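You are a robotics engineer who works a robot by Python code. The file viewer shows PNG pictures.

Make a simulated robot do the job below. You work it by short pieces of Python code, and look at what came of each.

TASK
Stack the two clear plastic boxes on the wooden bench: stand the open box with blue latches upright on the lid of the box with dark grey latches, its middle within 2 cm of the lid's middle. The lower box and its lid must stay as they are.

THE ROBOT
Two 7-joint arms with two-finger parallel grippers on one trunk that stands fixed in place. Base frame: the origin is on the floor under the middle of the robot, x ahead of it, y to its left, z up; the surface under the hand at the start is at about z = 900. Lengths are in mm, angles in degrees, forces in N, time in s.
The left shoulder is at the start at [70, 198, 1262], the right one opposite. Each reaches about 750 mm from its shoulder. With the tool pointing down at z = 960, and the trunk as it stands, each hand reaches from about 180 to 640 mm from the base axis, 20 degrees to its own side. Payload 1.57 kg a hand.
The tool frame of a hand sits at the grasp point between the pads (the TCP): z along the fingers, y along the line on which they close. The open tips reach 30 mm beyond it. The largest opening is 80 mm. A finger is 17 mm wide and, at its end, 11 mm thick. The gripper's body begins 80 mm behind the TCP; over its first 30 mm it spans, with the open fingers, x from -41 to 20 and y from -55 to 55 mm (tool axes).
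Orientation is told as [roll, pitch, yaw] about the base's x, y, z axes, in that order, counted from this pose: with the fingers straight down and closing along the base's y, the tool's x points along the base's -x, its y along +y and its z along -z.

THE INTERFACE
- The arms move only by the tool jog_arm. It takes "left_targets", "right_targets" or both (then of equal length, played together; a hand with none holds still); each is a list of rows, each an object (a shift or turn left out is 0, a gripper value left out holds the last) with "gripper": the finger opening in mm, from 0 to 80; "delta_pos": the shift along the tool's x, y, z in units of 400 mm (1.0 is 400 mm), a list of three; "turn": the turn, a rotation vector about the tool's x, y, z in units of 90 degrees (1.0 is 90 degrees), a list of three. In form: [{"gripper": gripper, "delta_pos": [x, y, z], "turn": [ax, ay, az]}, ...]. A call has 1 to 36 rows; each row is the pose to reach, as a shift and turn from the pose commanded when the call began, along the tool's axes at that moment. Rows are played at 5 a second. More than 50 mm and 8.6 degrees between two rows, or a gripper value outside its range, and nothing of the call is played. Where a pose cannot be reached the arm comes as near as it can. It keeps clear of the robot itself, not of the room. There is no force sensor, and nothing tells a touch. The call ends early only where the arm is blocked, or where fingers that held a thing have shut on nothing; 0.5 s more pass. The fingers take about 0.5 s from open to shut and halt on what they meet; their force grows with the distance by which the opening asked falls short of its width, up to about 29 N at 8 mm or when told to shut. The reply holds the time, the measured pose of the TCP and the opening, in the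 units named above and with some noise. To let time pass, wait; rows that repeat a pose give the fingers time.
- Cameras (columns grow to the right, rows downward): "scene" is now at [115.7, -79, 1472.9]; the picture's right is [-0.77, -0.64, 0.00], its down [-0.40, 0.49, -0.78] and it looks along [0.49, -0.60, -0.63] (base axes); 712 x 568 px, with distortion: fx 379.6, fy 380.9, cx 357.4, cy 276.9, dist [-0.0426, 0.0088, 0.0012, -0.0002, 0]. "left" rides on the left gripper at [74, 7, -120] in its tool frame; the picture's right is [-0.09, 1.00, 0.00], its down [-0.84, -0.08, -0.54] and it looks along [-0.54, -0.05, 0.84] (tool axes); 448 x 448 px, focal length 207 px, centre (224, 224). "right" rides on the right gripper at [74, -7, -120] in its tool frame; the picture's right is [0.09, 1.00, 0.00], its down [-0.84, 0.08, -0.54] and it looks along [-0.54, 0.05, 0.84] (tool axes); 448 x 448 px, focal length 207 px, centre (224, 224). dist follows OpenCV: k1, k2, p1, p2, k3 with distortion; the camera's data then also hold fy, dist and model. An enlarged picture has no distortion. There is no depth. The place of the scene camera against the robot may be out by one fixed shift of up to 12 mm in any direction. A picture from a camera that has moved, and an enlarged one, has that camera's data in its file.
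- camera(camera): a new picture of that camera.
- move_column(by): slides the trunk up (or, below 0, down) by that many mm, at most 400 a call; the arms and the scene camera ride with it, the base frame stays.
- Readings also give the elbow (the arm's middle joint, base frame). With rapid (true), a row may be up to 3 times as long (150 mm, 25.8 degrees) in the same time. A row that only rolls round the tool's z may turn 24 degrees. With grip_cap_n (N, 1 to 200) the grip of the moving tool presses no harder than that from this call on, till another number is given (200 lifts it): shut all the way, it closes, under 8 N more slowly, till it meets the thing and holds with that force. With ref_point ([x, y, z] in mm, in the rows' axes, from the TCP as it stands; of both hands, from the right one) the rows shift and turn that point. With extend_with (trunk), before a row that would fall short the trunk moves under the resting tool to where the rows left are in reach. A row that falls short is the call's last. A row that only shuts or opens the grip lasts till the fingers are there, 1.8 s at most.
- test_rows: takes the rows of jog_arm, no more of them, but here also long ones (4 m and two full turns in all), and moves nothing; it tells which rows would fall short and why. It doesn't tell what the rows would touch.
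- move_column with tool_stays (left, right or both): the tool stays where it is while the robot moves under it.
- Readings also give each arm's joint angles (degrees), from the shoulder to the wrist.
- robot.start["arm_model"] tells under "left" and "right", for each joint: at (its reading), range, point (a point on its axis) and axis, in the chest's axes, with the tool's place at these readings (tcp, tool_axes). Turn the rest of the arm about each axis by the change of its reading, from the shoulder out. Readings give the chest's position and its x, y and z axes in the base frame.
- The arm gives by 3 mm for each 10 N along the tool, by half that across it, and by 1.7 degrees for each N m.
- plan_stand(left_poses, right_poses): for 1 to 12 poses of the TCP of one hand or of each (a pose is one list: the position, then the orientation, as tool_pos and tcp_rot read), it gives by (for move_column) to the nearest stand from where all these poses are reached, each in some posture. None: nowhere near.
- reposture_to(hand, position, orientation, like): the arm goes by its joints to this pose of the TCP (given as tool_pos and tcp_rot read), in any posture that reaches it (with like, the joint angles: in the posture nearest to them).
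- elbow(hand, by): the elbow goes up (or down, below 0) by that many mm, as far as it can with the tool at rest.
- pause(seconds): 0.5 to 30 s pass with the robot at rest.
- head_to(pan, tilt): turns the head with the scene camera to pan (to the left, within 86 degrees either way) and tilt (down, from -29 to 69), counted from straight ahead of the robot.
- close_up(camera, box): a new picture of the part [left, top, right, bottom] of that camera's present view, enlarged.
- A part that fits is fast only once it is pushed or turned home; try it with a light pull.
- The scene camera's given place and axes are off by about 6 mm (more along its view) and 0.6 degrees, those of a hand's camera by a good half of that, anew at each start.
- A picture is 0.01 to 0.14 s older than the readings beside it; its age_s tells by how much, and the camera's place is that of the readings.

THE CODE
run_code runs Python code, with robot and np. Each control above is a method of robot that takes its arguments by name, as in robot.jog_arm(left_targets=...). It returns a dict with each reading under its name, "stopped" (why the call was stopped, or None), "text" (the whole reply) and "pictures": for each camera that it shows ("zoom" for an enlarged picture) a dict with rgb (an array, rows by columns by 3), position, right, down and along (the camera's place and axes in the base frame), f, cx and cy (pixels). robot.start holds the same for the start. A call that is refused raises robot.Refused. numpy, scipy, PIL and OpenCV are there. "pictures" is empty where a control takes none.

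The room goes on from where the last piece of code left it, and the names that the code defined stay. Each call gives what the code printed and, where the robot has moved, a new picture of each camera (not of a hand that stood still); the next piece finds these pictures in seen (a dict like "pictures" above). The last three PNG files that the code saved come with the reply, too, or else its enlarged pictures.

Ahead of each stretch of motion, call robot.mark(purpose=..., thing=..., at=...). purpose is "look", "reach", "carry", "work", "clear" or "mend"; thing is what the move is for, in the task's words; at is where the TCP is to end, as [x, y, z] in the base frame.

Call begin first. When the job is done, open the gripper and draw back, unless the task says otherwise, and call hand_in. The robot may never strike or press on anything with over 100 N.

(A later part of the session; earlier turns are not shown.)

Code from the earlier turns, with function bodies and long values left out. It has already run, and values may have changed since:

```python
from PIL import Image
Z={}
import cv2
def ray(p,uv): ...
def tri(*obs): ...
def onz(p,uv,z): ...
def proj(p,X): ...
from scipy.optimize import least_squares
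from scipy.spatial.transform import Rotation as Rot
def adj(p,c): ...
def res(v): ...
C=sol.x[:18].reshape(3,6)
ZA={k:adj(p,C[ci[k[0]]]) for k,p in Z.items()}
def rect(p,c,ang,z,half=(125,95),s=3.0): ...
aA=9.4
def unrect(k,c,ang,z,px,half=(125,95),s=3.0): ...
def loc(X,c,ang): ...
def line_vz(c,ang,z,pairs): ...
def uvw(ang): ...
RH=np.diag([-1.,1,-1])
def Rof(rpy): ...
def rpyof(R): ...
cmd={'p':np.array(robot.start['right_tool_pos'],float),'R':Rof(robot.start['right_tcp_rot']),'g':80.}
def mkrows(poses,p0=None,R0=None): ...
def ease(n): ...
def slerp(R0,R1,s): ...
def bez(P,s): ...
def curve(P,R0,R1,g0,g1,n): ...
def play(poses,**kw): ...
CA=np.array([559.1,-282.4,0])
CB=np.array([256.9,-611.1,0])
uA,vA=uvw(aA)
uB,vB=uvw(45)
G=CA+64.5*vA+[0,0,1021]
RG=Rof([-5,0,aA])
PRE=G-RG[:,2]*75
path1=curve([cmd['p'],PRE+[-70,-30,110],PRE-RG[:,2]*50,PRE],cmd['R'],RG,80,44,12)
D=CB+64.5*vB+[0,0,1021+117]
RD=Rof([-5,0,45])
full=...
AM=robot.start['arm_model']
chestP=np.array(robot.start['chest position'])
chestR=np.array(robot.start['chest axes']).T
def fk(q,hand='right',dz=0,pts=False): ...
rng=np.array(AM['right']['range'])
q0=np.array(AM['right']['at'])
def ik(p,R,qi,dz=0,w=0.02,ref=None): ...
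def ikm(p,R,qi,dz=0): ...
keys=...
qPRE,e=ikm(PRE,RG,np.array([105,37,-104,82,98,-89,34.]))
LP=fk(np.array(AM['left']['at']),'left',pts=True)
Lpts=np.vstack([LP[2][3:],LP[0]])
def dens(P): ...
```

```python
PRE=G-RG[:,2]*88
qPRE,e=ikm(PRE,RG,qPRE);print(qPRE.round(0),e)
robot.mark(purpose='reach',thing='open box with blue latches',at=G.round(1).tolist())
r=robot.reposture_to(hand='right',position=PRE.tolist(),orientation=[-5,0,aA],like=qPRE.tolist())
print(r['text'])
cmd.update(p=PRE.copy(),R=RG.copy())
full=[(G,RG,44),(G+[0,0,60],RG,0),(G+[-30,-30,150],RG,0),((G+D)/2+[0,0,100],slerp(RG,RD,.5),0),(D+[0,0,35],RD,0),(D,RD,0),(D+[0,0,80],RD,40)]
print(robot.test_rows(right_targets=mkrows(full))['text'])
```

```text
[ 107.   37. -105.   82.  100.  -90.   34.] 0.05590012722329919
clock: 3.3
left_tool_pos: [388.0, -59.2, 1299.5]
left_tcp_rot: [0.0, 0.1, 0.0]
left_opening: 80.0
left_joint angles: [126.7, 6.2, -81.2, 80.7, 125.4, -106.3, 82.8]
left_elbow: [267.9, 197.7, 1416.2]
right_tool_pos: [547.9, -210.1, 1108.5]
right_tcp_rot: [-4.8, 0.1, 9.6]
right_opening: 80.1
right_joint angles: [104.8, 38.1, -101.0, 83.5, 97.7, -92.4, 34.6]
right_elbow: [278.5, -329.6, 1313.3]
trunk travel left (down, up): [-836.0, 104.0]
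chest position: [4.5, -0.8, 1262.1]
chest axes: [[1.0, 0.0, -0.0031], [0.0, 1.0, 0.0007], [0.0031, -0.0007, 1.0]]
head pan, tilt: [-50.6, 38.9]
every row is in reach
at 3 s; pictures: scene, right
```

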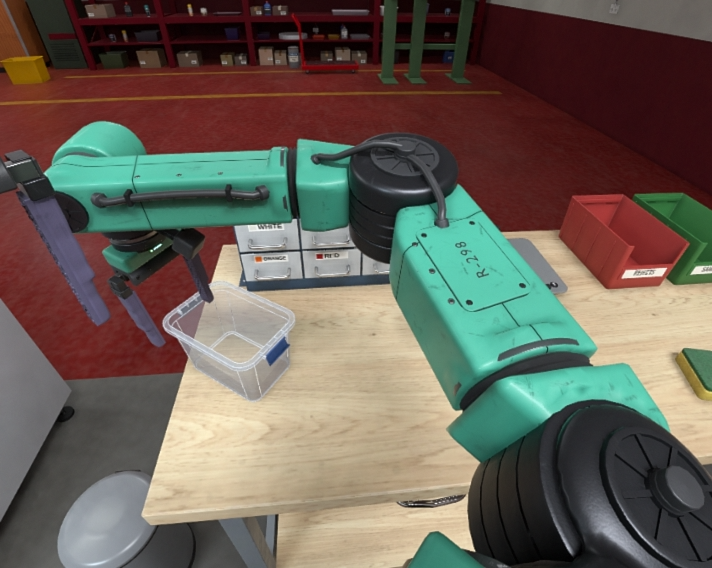

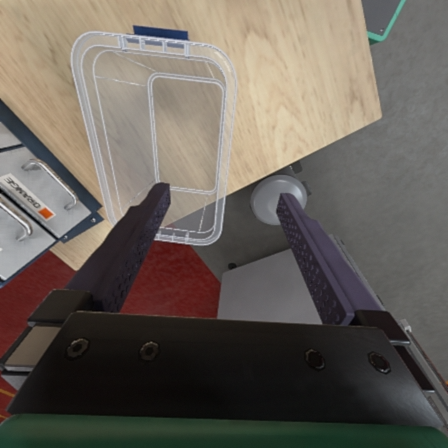

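```python
Rr0=Rof(robot.start['right_tcp_rot'])
def adjr(p,Rnow):
    T=Rnow@Rr0.T
    return adj(p,np.r_[T@C[1][:3],T@C[1][3:]])
zr=robot.close_up(camera='right',box=[40,15,280,255])
Z['rP']=zr['pictures']['zoom'];ZA['rP']=adjr(Z['rP'],RG)
ims=[rect(ZA['rP'],CA,aA,1025),rect(ZA['rP'],CA,aA,910),rect(Z['rP'],CA,aA,1025),rect(ZA['rA'],CA,aA,1025)]
Image.fromarray(np.vstack([np.hstack(ims[:2]),np.hstack(ims[2:])])).save('A_pre.png')
```

```text
at 3 s; pictures: A_pre.png
```

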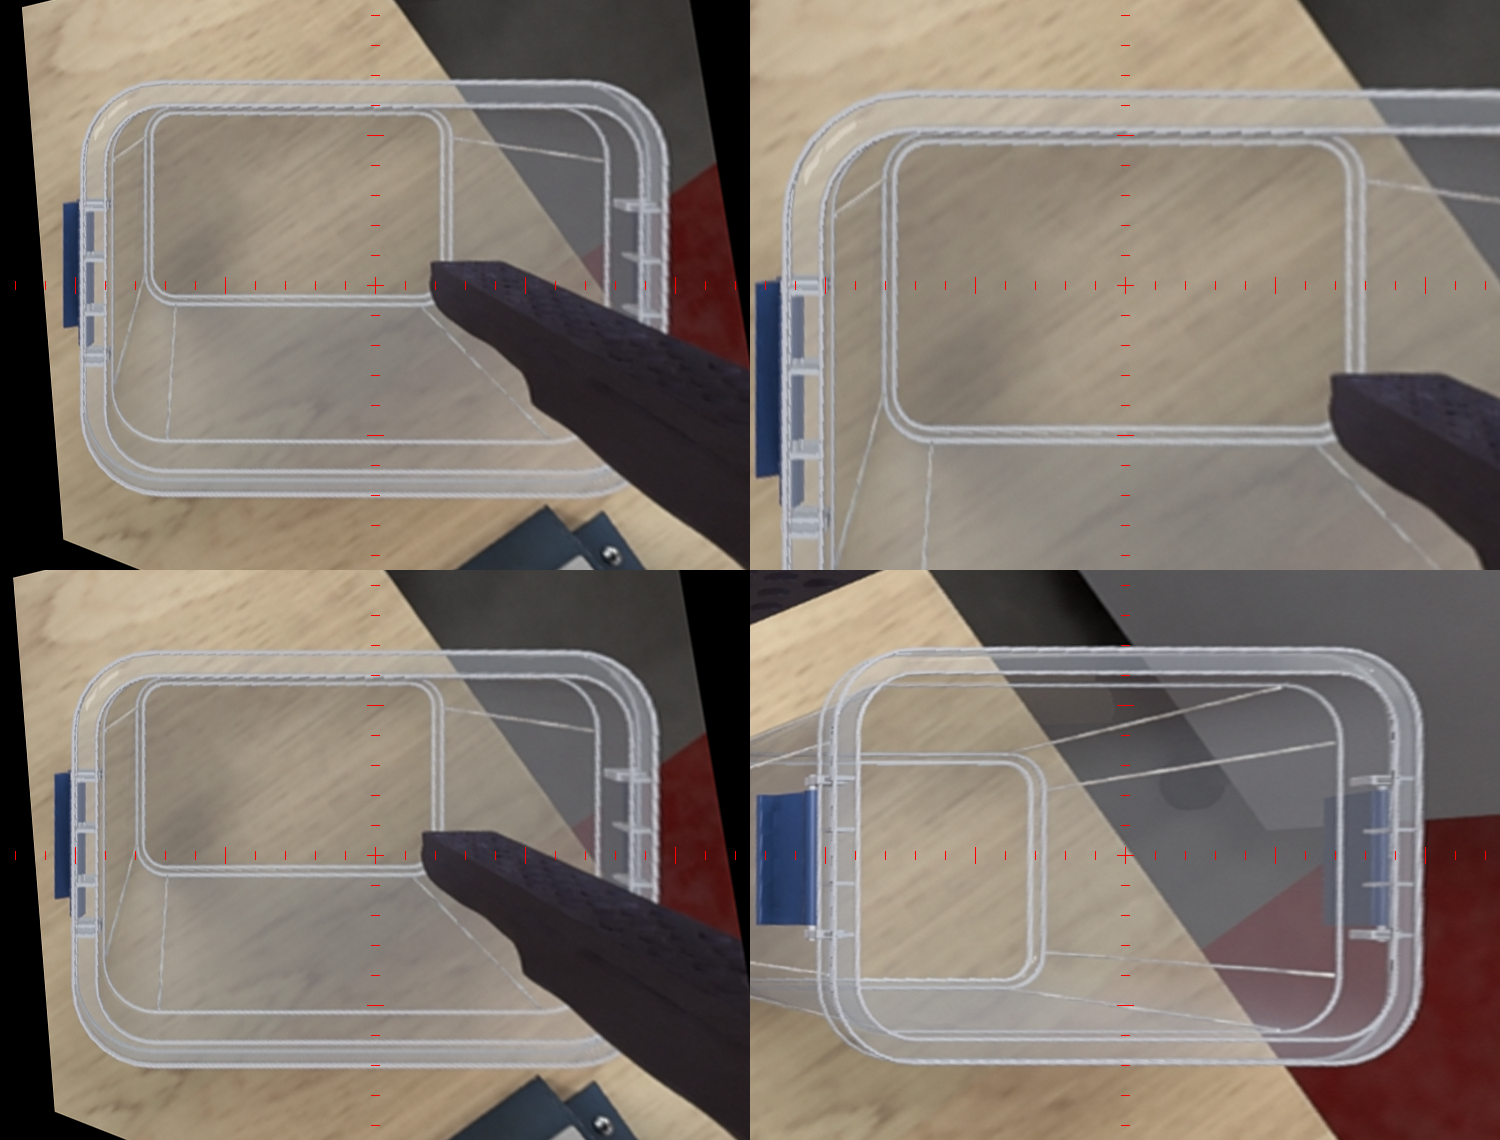

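```python
G=CA+64*vA-0.7*uA+[0,0,1021]
robot.mark(purpose='reach',thing='open box with blue latches',at=G.round(1).tolist())
ps=curve([cmd['p'],G],RG,RG,80,30,6)+[(G,RG,0.)]
r=play(ps)
```

```text
clock: 5.4
left_tool_pos: [385.6, -60.1, 1299.8]
left_tcp_rot: [0.0, 0.1, 0.0]
left_opening: 80.0
left_joint angles: [126.7, 6.2, -81.2, 80.7, 125.3, -106.3, 82.8]
left_elbow: [267.9, 197.7, 1416.2]
right_tool_pos: [547.6, -219.7, 1021.5]
right_tcp_rot: [-5.6, 0.0, 9.7]
right_opening: 9.4
right_joint angles: [95.3, 39.2, -103.9, 84.6, 90.4, -83.1, 35.6]
right_elbow: [279.2, -332.4, 1277.9]
right joints allow a turn about the tool's z of: [130.0, -200.0]
trunk travel left (down, up): [-836.0, 104.0]
chest position: [3.4, -2.0, 1262.5]
chest axes: [[1.0, 0.0, -0.0023], [0.0, 1.0, 0.0007], [0.0023, -0.0007, 1.0]]
head pan, tilt: [-50.6, 38.9]
at 5 s; pictures: scene, right
```

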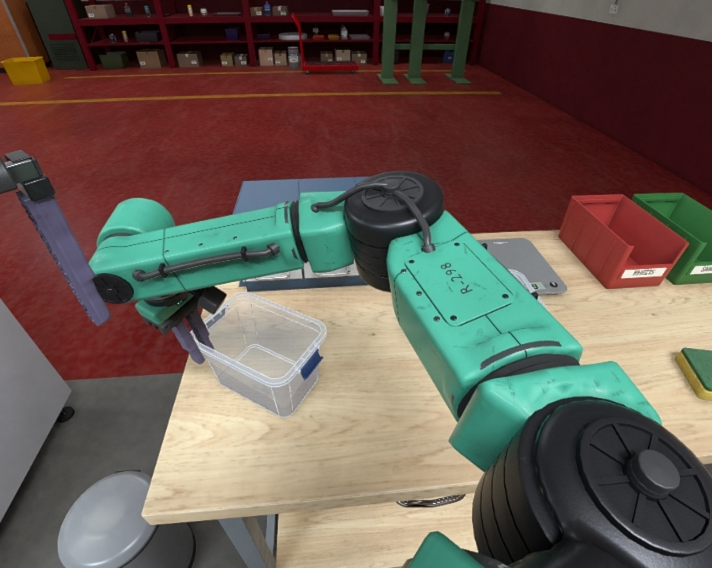

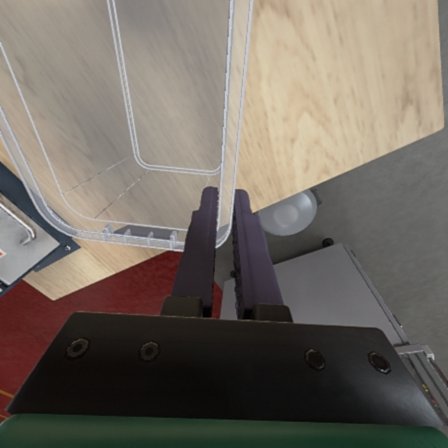

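```python
Z['sG']=robot.close_up(camera='scene',box=[165,275,345,425])['pictures']['zoom'];ZA['sG']=adj(Z['sG'],C[0])
Z['lG0']=robot.camera(camera='left')['pictures']['left']
Z['lG']=robot.close_up(camera='left',box=[50,130,190,270])['pictures']['zoom'];ZA['lG']=adj(Z['lG'],C[2])
Z['rG']=robot.close_up(camera='right',box=[0,0,280,280])['pictures']['zoom'];ZA['rG']=adjr(Z['rG'],RG)
Image.fromarray(Z['sG']['rgb']).save('sG.png')
Image.fromarray(np.hstack([Z['lG']['rgb'],Z['rG']['rgb']])).save('lrG.png')
c2=CA-65*uA
ims=[rect(ZA[k],c2,aA,1025) for k in('sG','lG','rG')]+[rect(ZA['sG'],c2,aA,910)]
Image.fromarray(np.vstack([np.hstack(ims[:2]),np.hstack(ims[2:])])).save('A_g.png')
```

```text
at 5 s; pictures: sG.png, lrG.png, A_g.png
```

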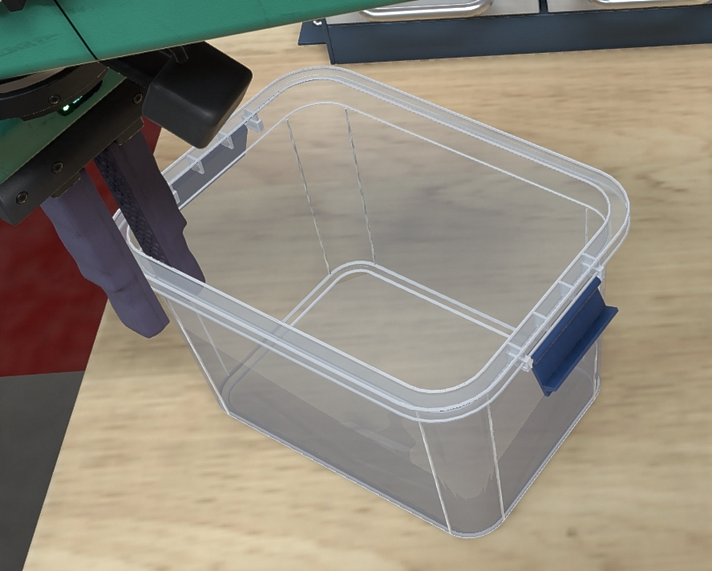

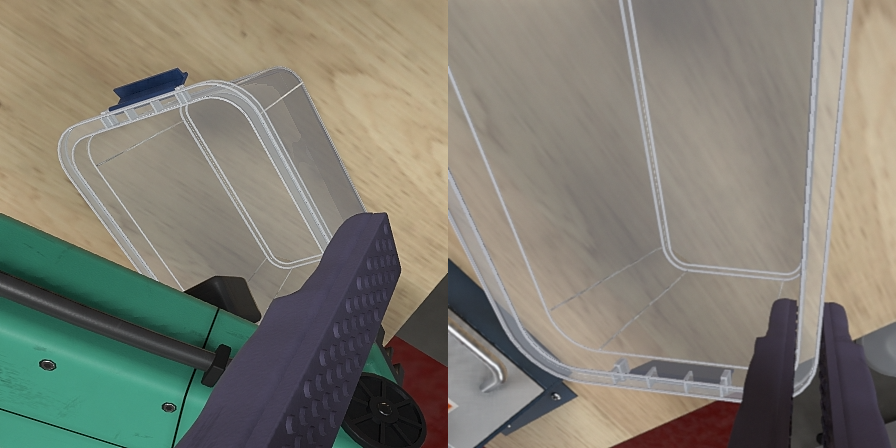

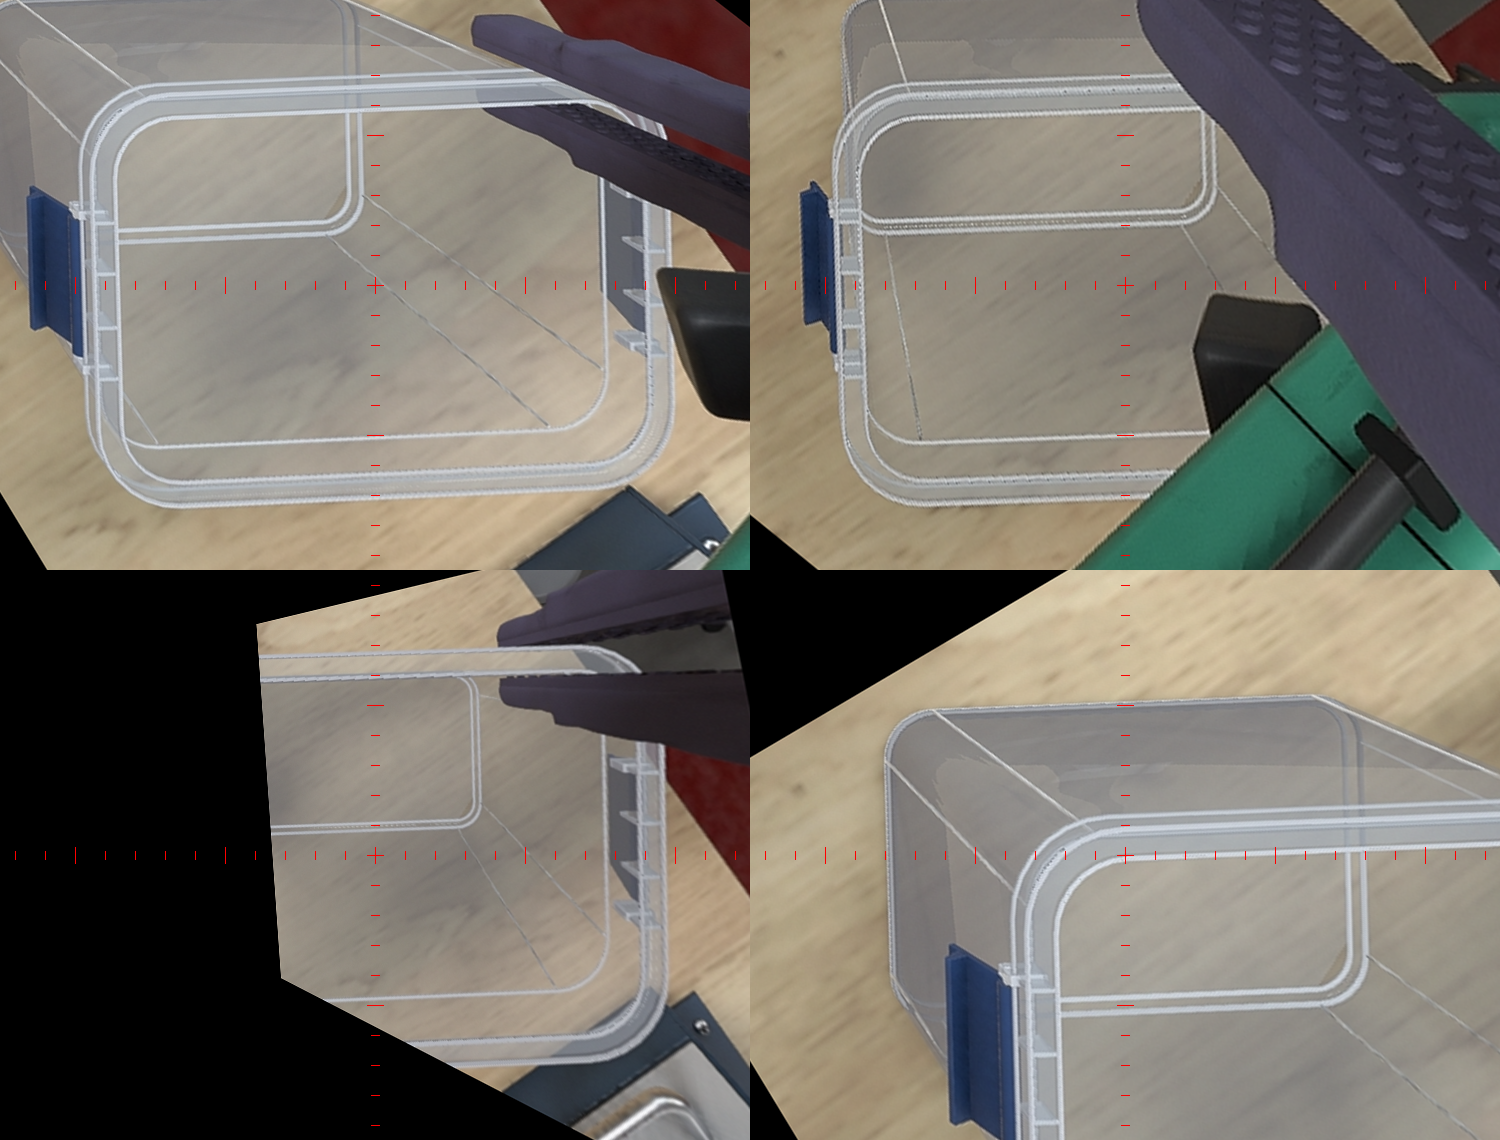

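```python
CA=c2+0.3*uA-1.0*vA;aA=11.4;uA,vA=uvw(aA)
G=CA+64*vA-0.7*uA+[0,0,1021];RG=Rof([-5,0,aA])
robot.mark(purpose='mend',thing='open box with blue latches',at=G.round(1).tolist())
ps=[(cmd['p'],cmd['R'],36.)]+curve([cmd['p'],G],cmd['R'],RG,36,36,5)
r=play(ps)
Z['rG2']=robot.close_up(camera='right',box=[0,0,330,330])['pictures']['zoom'];ZA['rG2']=adjr(Z['rG2'],RG)
Z['sG2']=robot.close_up(camera='scene',box=[165,275,345,425])['pictures']['zoom'];ZA['sG2']=adj(Z['sG2'],C[0])
ims=[rect(ZA[k],CA,aA,1025) for k in('sG2','rG2')]
Image.fromarray(np.hstack(ims)).save('A_g2.png')
```

```text
clock: 7.5
left_tool_pos: [387.1, -59.5, 1299.7]
left_tcp_rot: [0.1, 0.2, 0.0]
left_opening: 80.0
left_joint angles: [126.7, 6.1, -81.1, 80.5, 125.4, -106.4, 82.7]
left_elbow: [266.8, 197.2, 1414.4]
right_tool_pos: [481.1, -230.0, 1020.8]
right_tcp_rot: [-4.8, 0.2, 11.6]
right_opening: 36.3
right_joint angles: [98.6, 54.1, -106.3, 107.8, 88.2, -82.8, 41.8]
right_elbow: [237.8, -383.8, 1278.8]
right joints allow a turn about the tool's z of: [130.0, -210.0]
trunk travel left (down, up): [-836.0, 104.0]
chest position: [2.9, -1.3, 1261.3]
chest axes: [[1.0, 0.0, -0.0028], [0.0, 1.0, 0.001], [0.0028, -0.001, 1.0]]
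head pan, tilt: [-50.6, 38.9]
at 8 s; pictures: scene, right, A_g2.png
```

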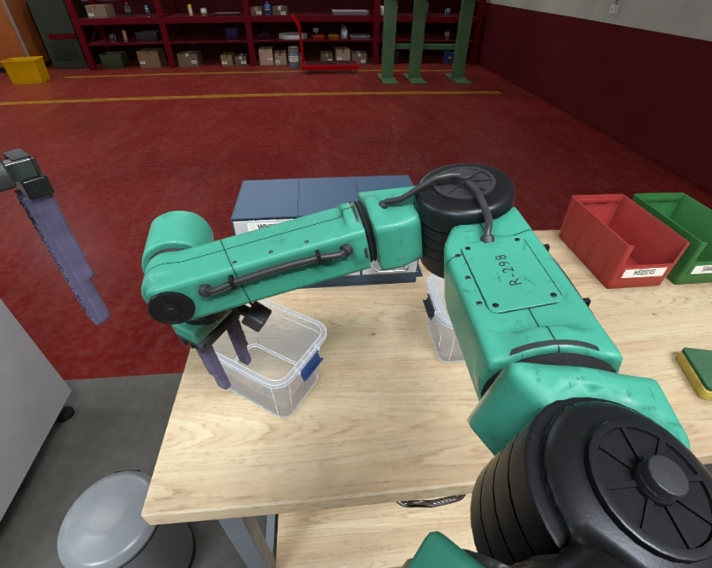

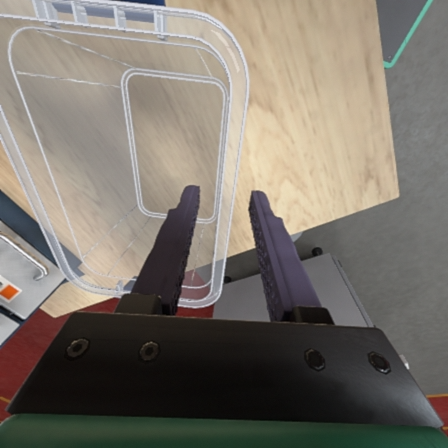

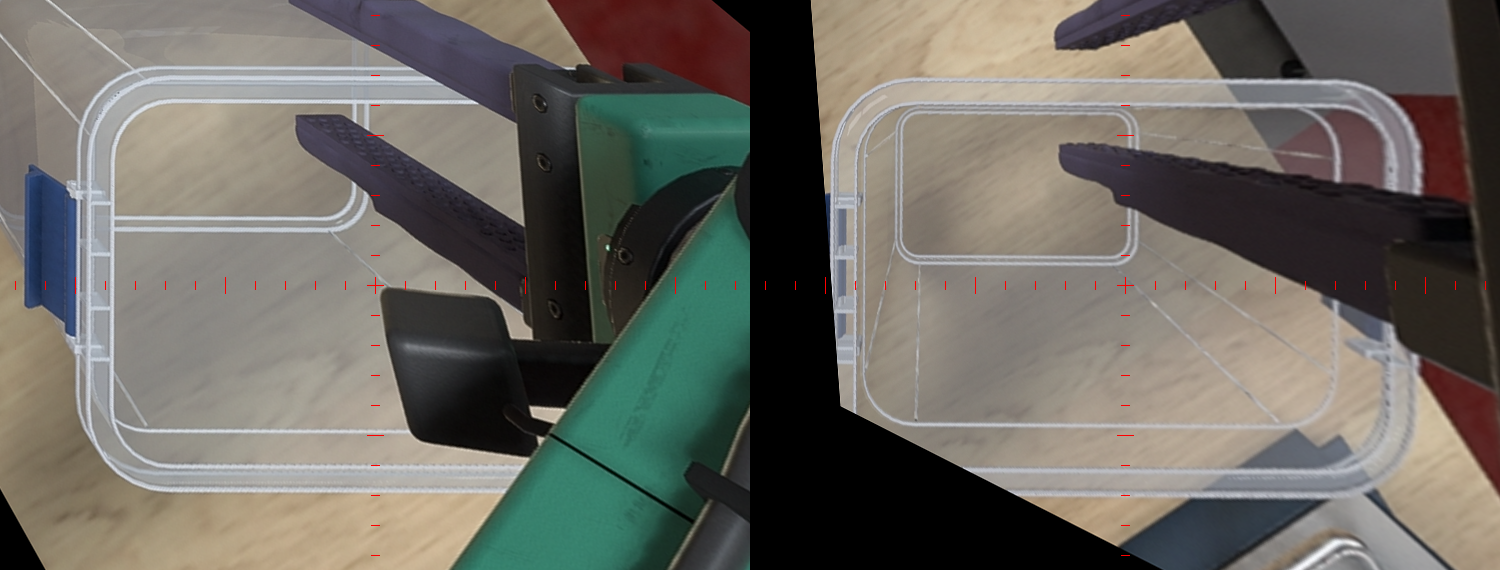

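```python
robot.mark(purpose='reach',thing='open box with blue latches',at=G.round(1).tolist())
r=play([(G,RG,0.)])
Z['rG3']=robot.close_up(camera='right',box=[0,0,330,330])['pictures']['zoom'];ZA['rG3']=adjr(Z['rG3'],RG)
Z['sG3']=robot.close_up(camera='scene',box=[165,275,345,425])['pictures']['zoom'];ZA['sG3']=adj(Z['sG3'],C[0])
ims=[rect(ZA[k],CA,aA,1025) for k in('sG3','rG3')]
Image.fromarray(np.hstack(ims)).save('A_g3.png')
rG3=r
```

```text
clock: 8.5
left_tool_pos: [386.6, -59.5, 1299.9]
left_tcp_rot: [0.1, 0.1, 0.0]
left_opening: 80.0
left_joint angles: [126.7, 6.1, -81.1, 80.5, 125.4, -106.4, 82.7]
left_elbow: [266.8, 197.2, 1414.4]
right_tool_pos: [480.9, -230.1, 1021.0]
right_tcp_rot: [-5.0, 0.1, 11.3]
right_opening: 8.8
right_joint angles: [98.6, 54.0, -106.3, 107.7, 88.2, -83.0, 41.9]
right_elbow: [236.7, -384.4, 1277.2]
right joints allow a turn about the tool's z of: [130.0, -210.0]
trunk travel left (down, up): [-836.0, 104.0]
chest position: [2.4, -1.2, 1261.4]
chest axes: [[1.0, 0.0, -0.0024], [0.0, 1.0, 0.0009], [0.0024, -0.0009, 1.0]]
head pan, tilt: [-50.6, 38.9]
at 8 s; pictures: scene, right, A_g3.png
```

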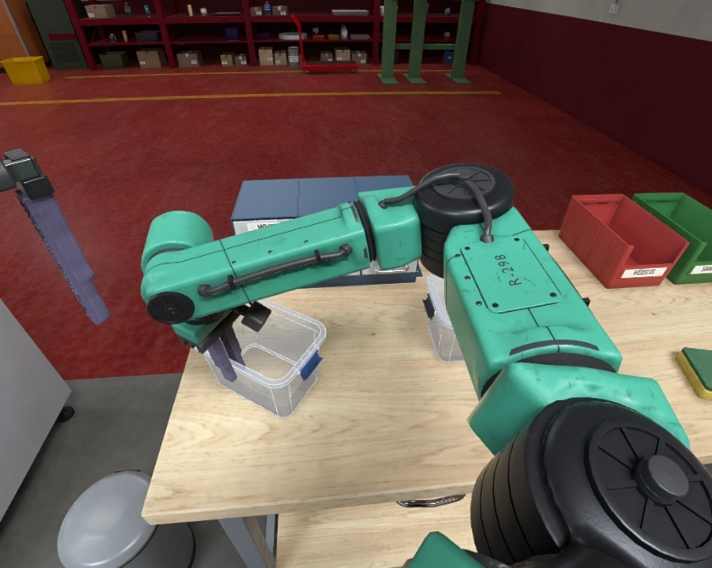

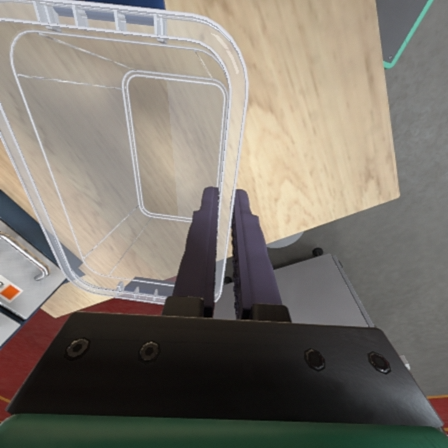

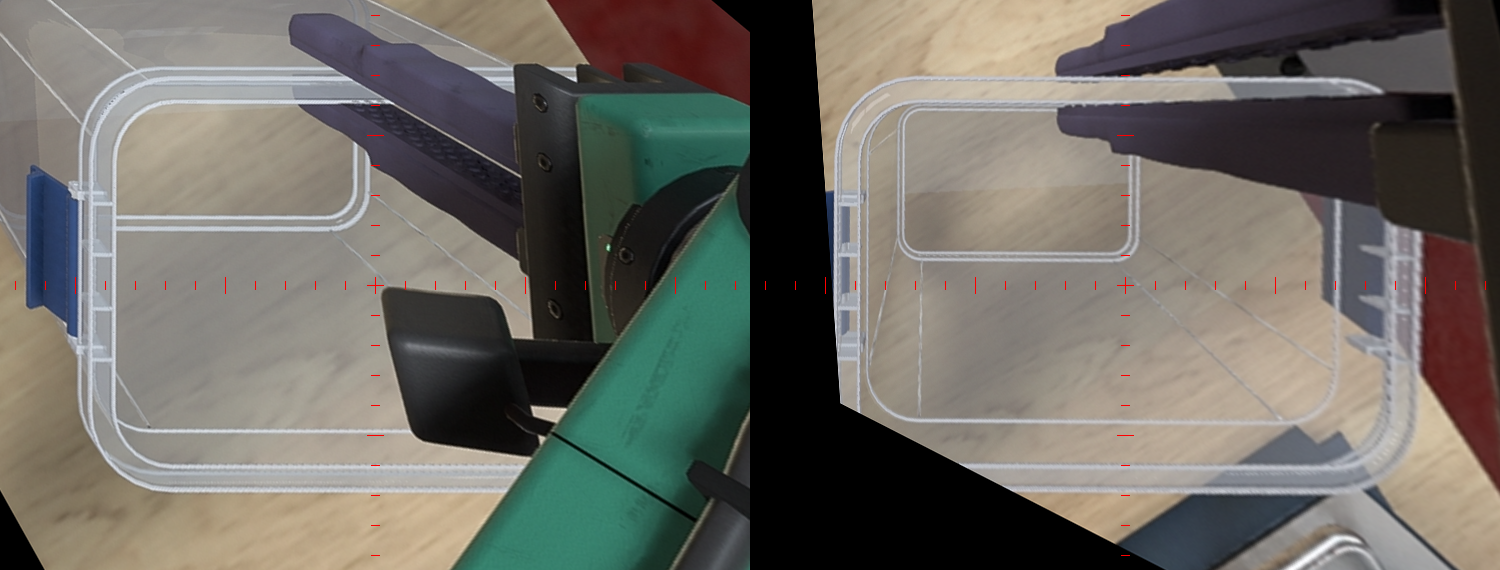

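```python
D=CB+64*vB-0.7*uB+[0,0,1021+117];PD=D+[0,0,40]
ps=curve([G,G+[0,0,170],G+[-30,-60,185],PD+[70,90,10],PD],RG,RD,0,0,22)
# no turning until the box is off the bench
ee=np.clip((np.arange(1,23)-3)/19,0,1);ee=ee*ee*(3-2*ee)
ps=[(p,slerp(RG,RD,e),g) for (p,_,g),e in zip(ps,ee)]
prev=G
for p,R,g in ps:
    a=rpyof(R)[2];c=p-64*uvw(a)[1]
    print(p.round(0),round(a),'step',round(np.linalg.norm(p-prev)),'gap u',round((c-CB)@uB-220),'bottom',round(p[2]-113));prev=p
print(robot.test_rows(right_targets=mkrows(ps+[(D,RD,0),(D-RD[:,2]*80,RD,36)]))['text'])
```

```text
[ 482. -231. 1024.] 11 step 3 gap u 172 bottom 911
[ 482. -231. 1034.] 11 step 9 gap u 172 bottom 921
[ 482. -232. 1048.] 11 step 15 gap u 172 bottom 935
[ 481. -234. 1068.] 12 step 20 gap u 170 bottom 955
[ 479. -237. 1091.] 12 step 24 gap u 167 bottom 978
[ 474. -245. 1117.] 14 step 27 gap u 159 bottom 1004
[ 464. -259. 1143.] 15 step 30 gap u 144 bottom 1030
[ 449. -279. 1163.] 17 step 33 gap u 120 bottom 1050
[ 429. -305. 1176.] 19 step 35 gap u 91 bottom 1063
[ 407. -332. 1184.] 22 step 36 gap u 58 bottom 1071
[ 384. -360. 1188.] 24 step 37 gap u 24 bottom 1075
[ 360. -388. 1189.] 27 step 37 gap u -9 bottom 1076
[ 337. -416. 1190.] 30 step 36 gap u -42 bottom 1077
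[ 315. -442. 1189.] 32 step 35 gap u -74 bottom 1076
[ 293. -467. 1187.] 35 step 33 gap u -104 bottom 1074
[ 274. -491. 1185.] 37 step 31 gap u -132 bottom 1072
[ 256. -512. 1184.] 39 step 28 gap u -157 bottom 1071
[ 241. -530. 1182.] 41 step 24 gap u -178 bottom 1069
[ 228. -545. 1180.] 43 step 20 gap u -196 bottom 1067
[ 219. -557. 1179.] 44 step 15 gap u -209 bottom 1066
[ 213. -564. 1178.] 45 step 9 gap u -218 bottom 1065
[ 211. -566. 1178.] 45 step 3 gap u -221 bottom 1065
every row is in reach
at 8 s; pictures: scene
```

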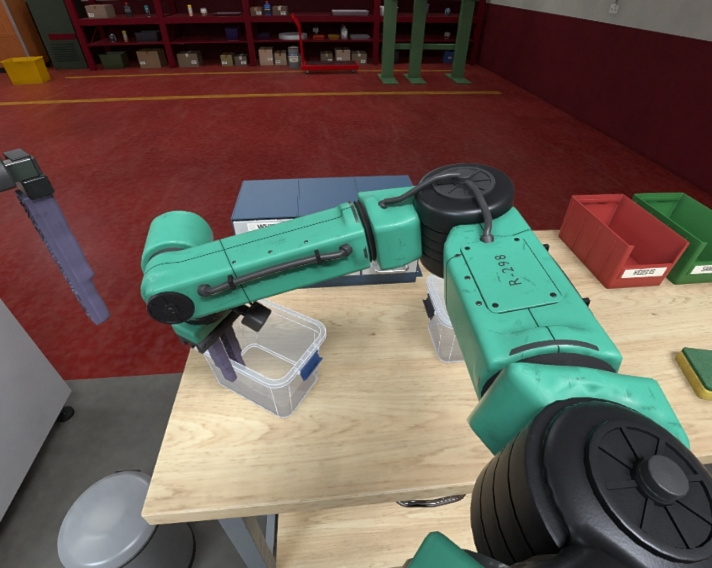

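```python
robot.mark(purpose='carry',thing='open box with blue latches',at=D.round(1).tolist())
r=play(ps);rPD=r
Z['rD']=robot.close_up(camera='right',box=[0,0,330,330])['pictures']['zoom'];ZA['rD']=adjr(Z['rD'],RD)
Z['sD']=robot.close_up(camera='scene',box=[400,160,600,380])['pictures']['zoom'];ZA['sD']=adj(Z['sD'],C[0])
Image.fromarray(Z['sD']['rgb']).save('sD.png')
Image.fromarray(cv2.resize(np.hstack([Z['rG3']['rgb'],Z['rD']['rgb']]),None,fx=1.7,fy=1.7,interpolation=cv2.INTER_CUBIC)).save('rD.png')
```

```text
clock: 13.3
left_tool_pos: [386.7, -59.8, 1299.8]
left_tcp_rot: [0.1, 0.1, 0.0]
left_opening: 80.0
left_joint angles: [126.9, 6.3, -81.7, 80.5, 125.6, -106.1, 82.2]
left_elbow: [267.5, 196.8, 1418.3]
right_tool_pos: [210.5, -565.7, 1178.7]
right_tcp_rot: [-4.9, 0.2, 44.7]
right_opening: 8.7
right_joint angles: [75.0, 127.3, -59.2, 111.1, 102.6, -99.9, -57.2]
right_elbow: [-53.1, -410.8, 1308.4]
right joints allow a turn about the tool's z of: [240.0, -110.0]
trunk travel left (down, up): [-836.0, 104.0]
chest position: [1.1, -1.9, 1261.5]
chest axes: [[1.0, 0.0, -0.0014], [0.0, 1.0, 0.002], [0.0014, -0.002, 1.0]]
head pan, tilt: [-50.6, 38.9]
at 13 s; pictures: scene, right, sD.png, rD.png
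```

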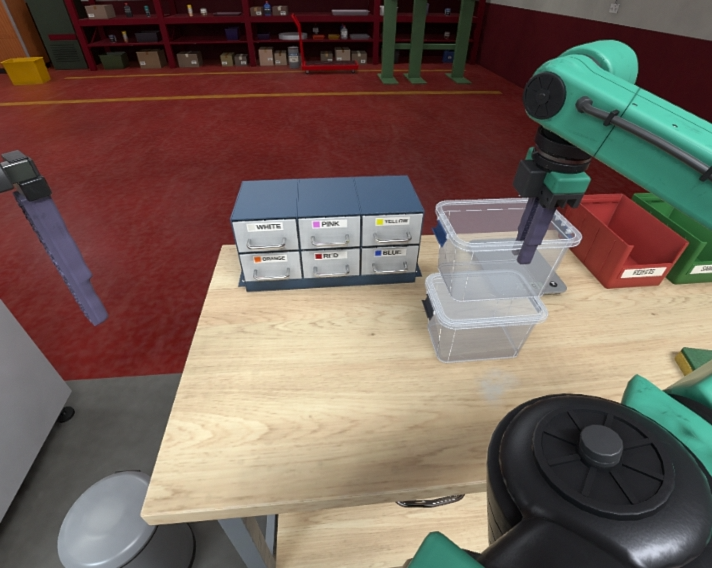

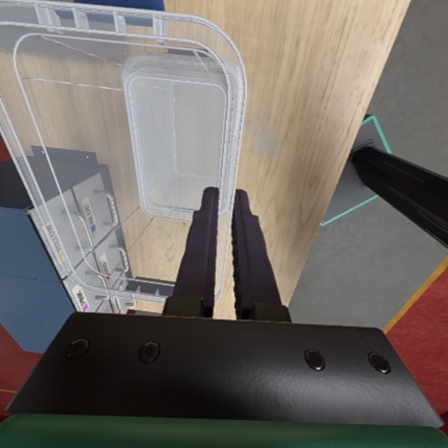

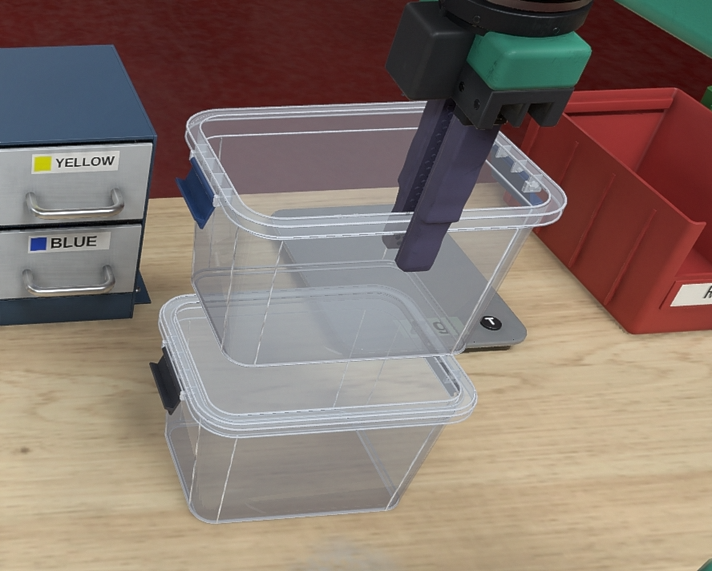

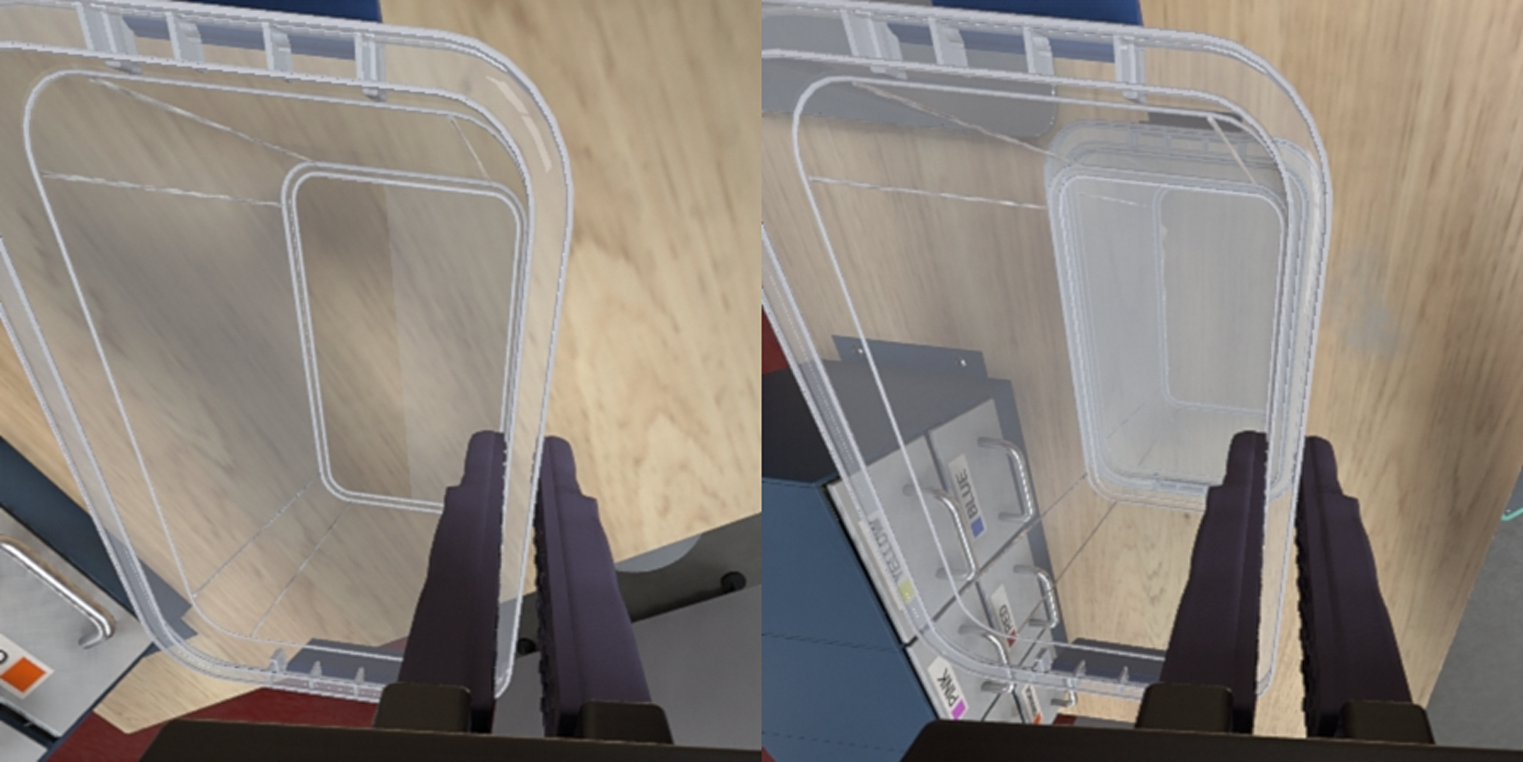

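```python
Z['sD2']=robot.close_up(camera='scene',box=[415,190,590,370])['pictures']['zoom'];ZA['sD2']=adj(Z['sD2'],C[0])
Z['rD2']=robot.close_up(camera='right',box=[90,40,280,230])['pictures']['zoom'];ZA['rD2']=adjr(Z['rD2'],RD)
ims=[rect(ZA[k],CB,45,z) for z in(1030,1067) for k in('sD2','rD2')]
Image.fromarray(np.vstack([np.hstack(ims[:2]),np.hstack(ims[2:])])).save('D_rect.png')
ims=[rect(ZA[k],CB,45,1181) for k in('sD2','rD')]
Image.fromarray(np.hstack(ims)).save('D_top.png')
```

```text
at 13 s; pictures: D_rect.png, D_top.png
```

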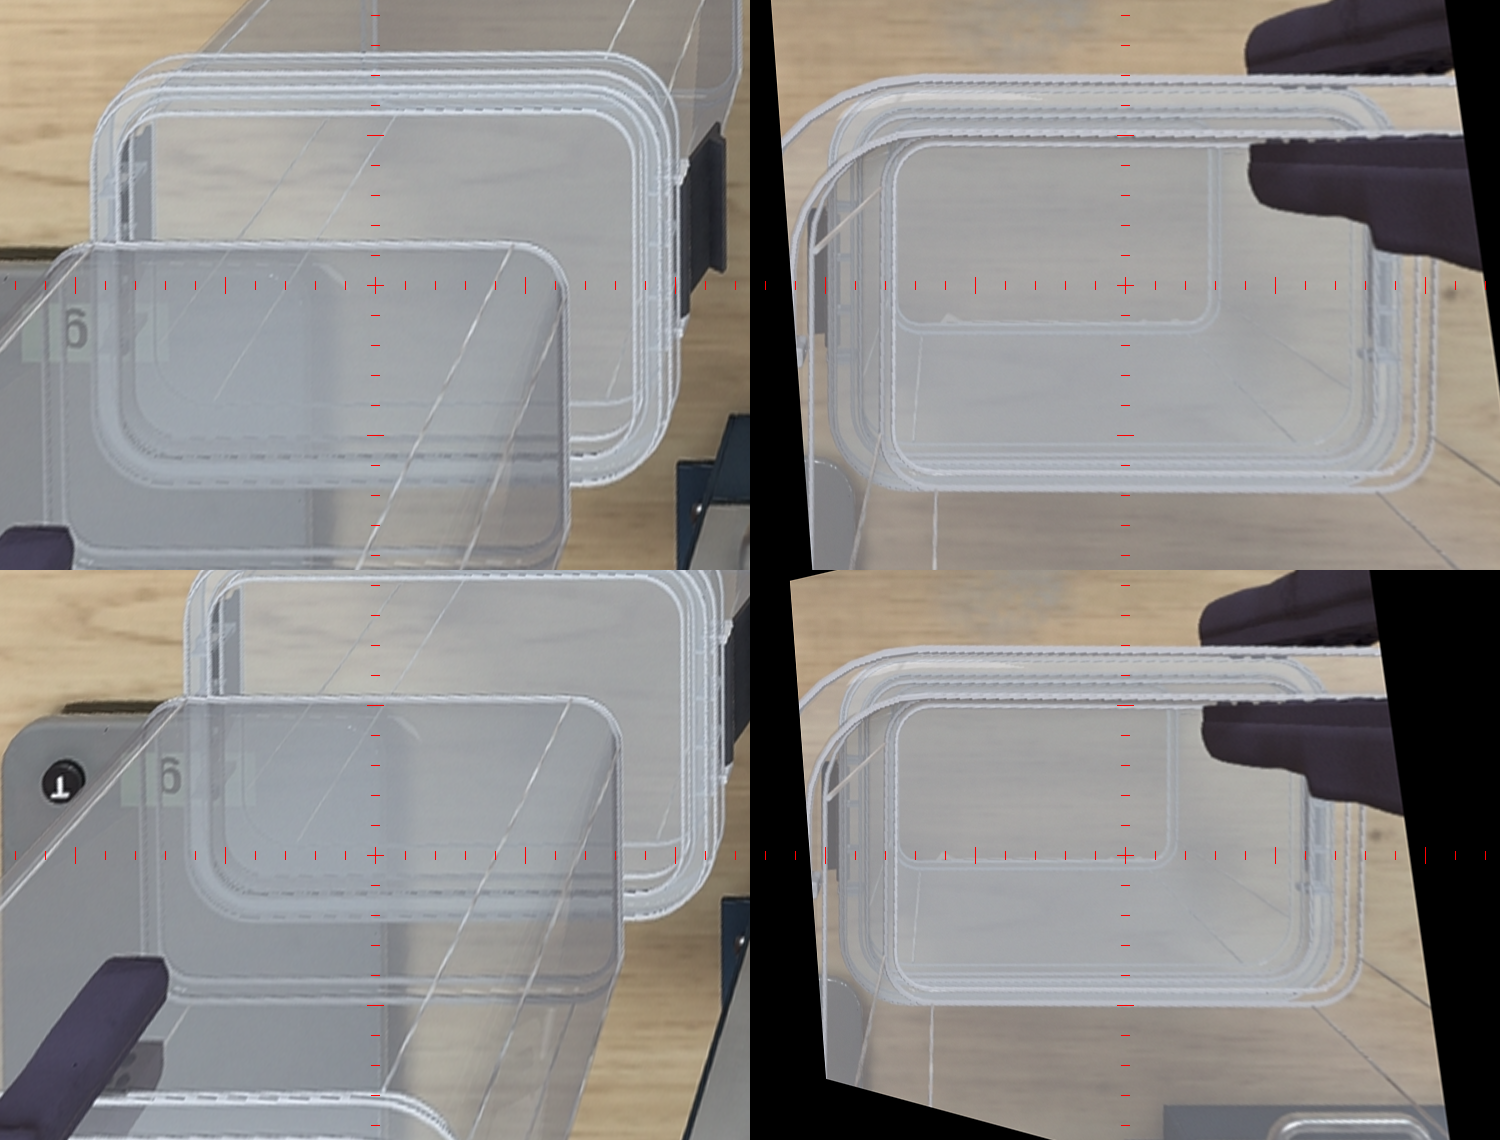

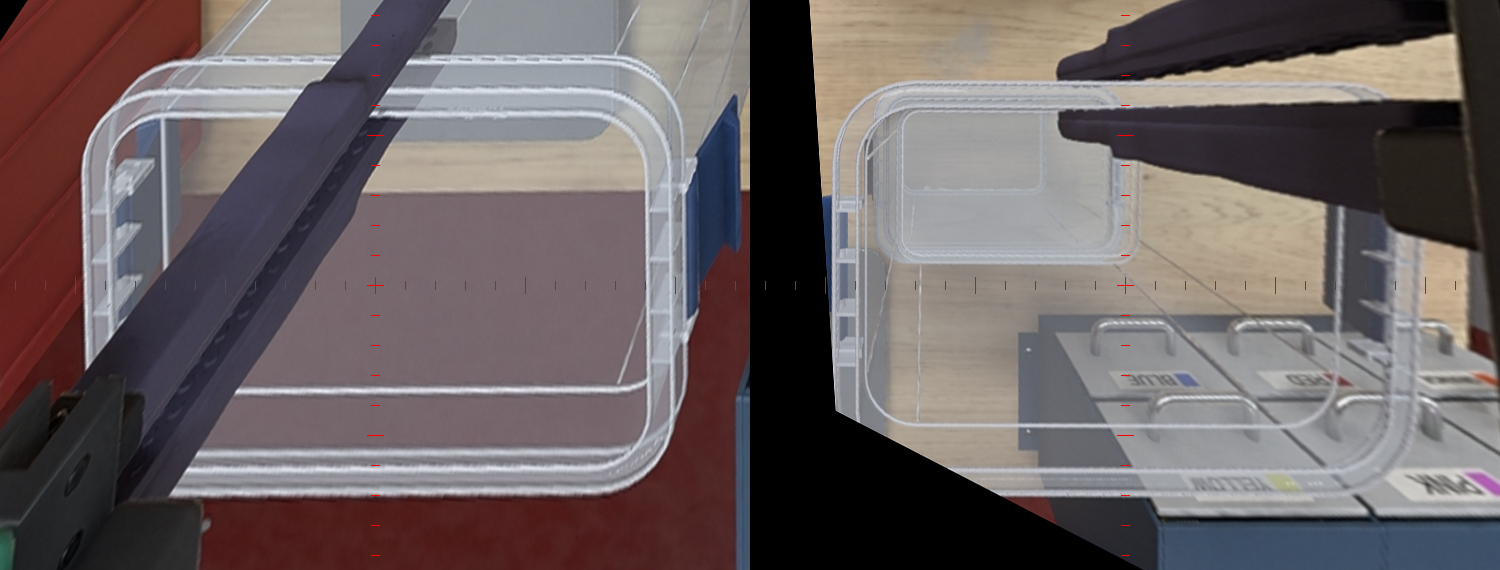

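```python
D2=D-2*uB+0.7*vB+[0,0,-1];RD2=Rof([-5.9,0,45])
robot.mark(purpose='carry',thing='open box with blue latches',at=D2.round(1).tolist())
r=play(curve([cmd['p'],D2+[0,0,20],D2],cmd['R'],RD2,0,0,7))
Z['sE']=robot.close_up(camera='scene',box=[415,205,590,370])['pictures']['zoom'];ZA['sE']=adj(Z['sE'],C[0])
Z['rE']=robot.close_up(camera='right',box=[0,0,330,330])['pictures']['zoom'];ZA['rE']=adjr(Z['rE'],RD2)
Z['rE2']=robot.close_up(camera='right',box=[90,40,280,230])['pictures']['zoom'];ZA['rE2']=adjr(Z['rE2'],RD2)
Image.fromarray(Z['sE']['rgb']).save('sE.png')
Image.fromarray(cv2.resize(np.hstack([Z['rD']['rgb'],Z['rE']['rgb']]),None,fx=1.7,fy=1.7,interpolation=cv2.INTER_CUBIC)).save('rE.png')
ims=[rect(ZA[k],CB,45,1029) for k in('sE','rE2')]+[rect(ZA[k],CB,45,1141) for k in('sE','rE')]
Image.fromarray(np.vstack([np.hstack(ims[:2]),np.hstack(ims[2:])])).save('E_rect.png')
```

```text
clock: 15.0
left_tool_pos: [385.7, -58.8, 1299.5]
left_tcp_rot: [0.0, 0.1, 0.0]
left_opening: 80.0
left_joint angles: [126.8, 6.3, -81.7, 80.4, 125.6, -106.1, 82.2]
left_elbow: [267.3, 199.8, 1414.6]
right_tool_pos: [208.3, -565.6, 1140.0]
right_tcp_rot: [-6.1, 0.1, 45.2]
right_opening: 8.7
right_joint angles: [75.8, 130.3, -67.4, 115.2, 99.9, -91.4, -57.8]
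right_elbow: [-61.9, -408.9, 1306.3]
right joints allow a turn about the tool's z of: [230.0, -110.0]
trunk travel left (down, up): [-836.0, 104.0]
chest position: [2.7, -0.4, 1262.7]
chest axes: [[1.0, 0.0, -0.0007], [0.0, 1.0, 0.0008], [0.0007, -0.0008, 1.0]]
head pan, tilt: [-50.6, 38.9]
at 15 s; pictures: scene, right, sE.png, rE.png, E_rect.png
```

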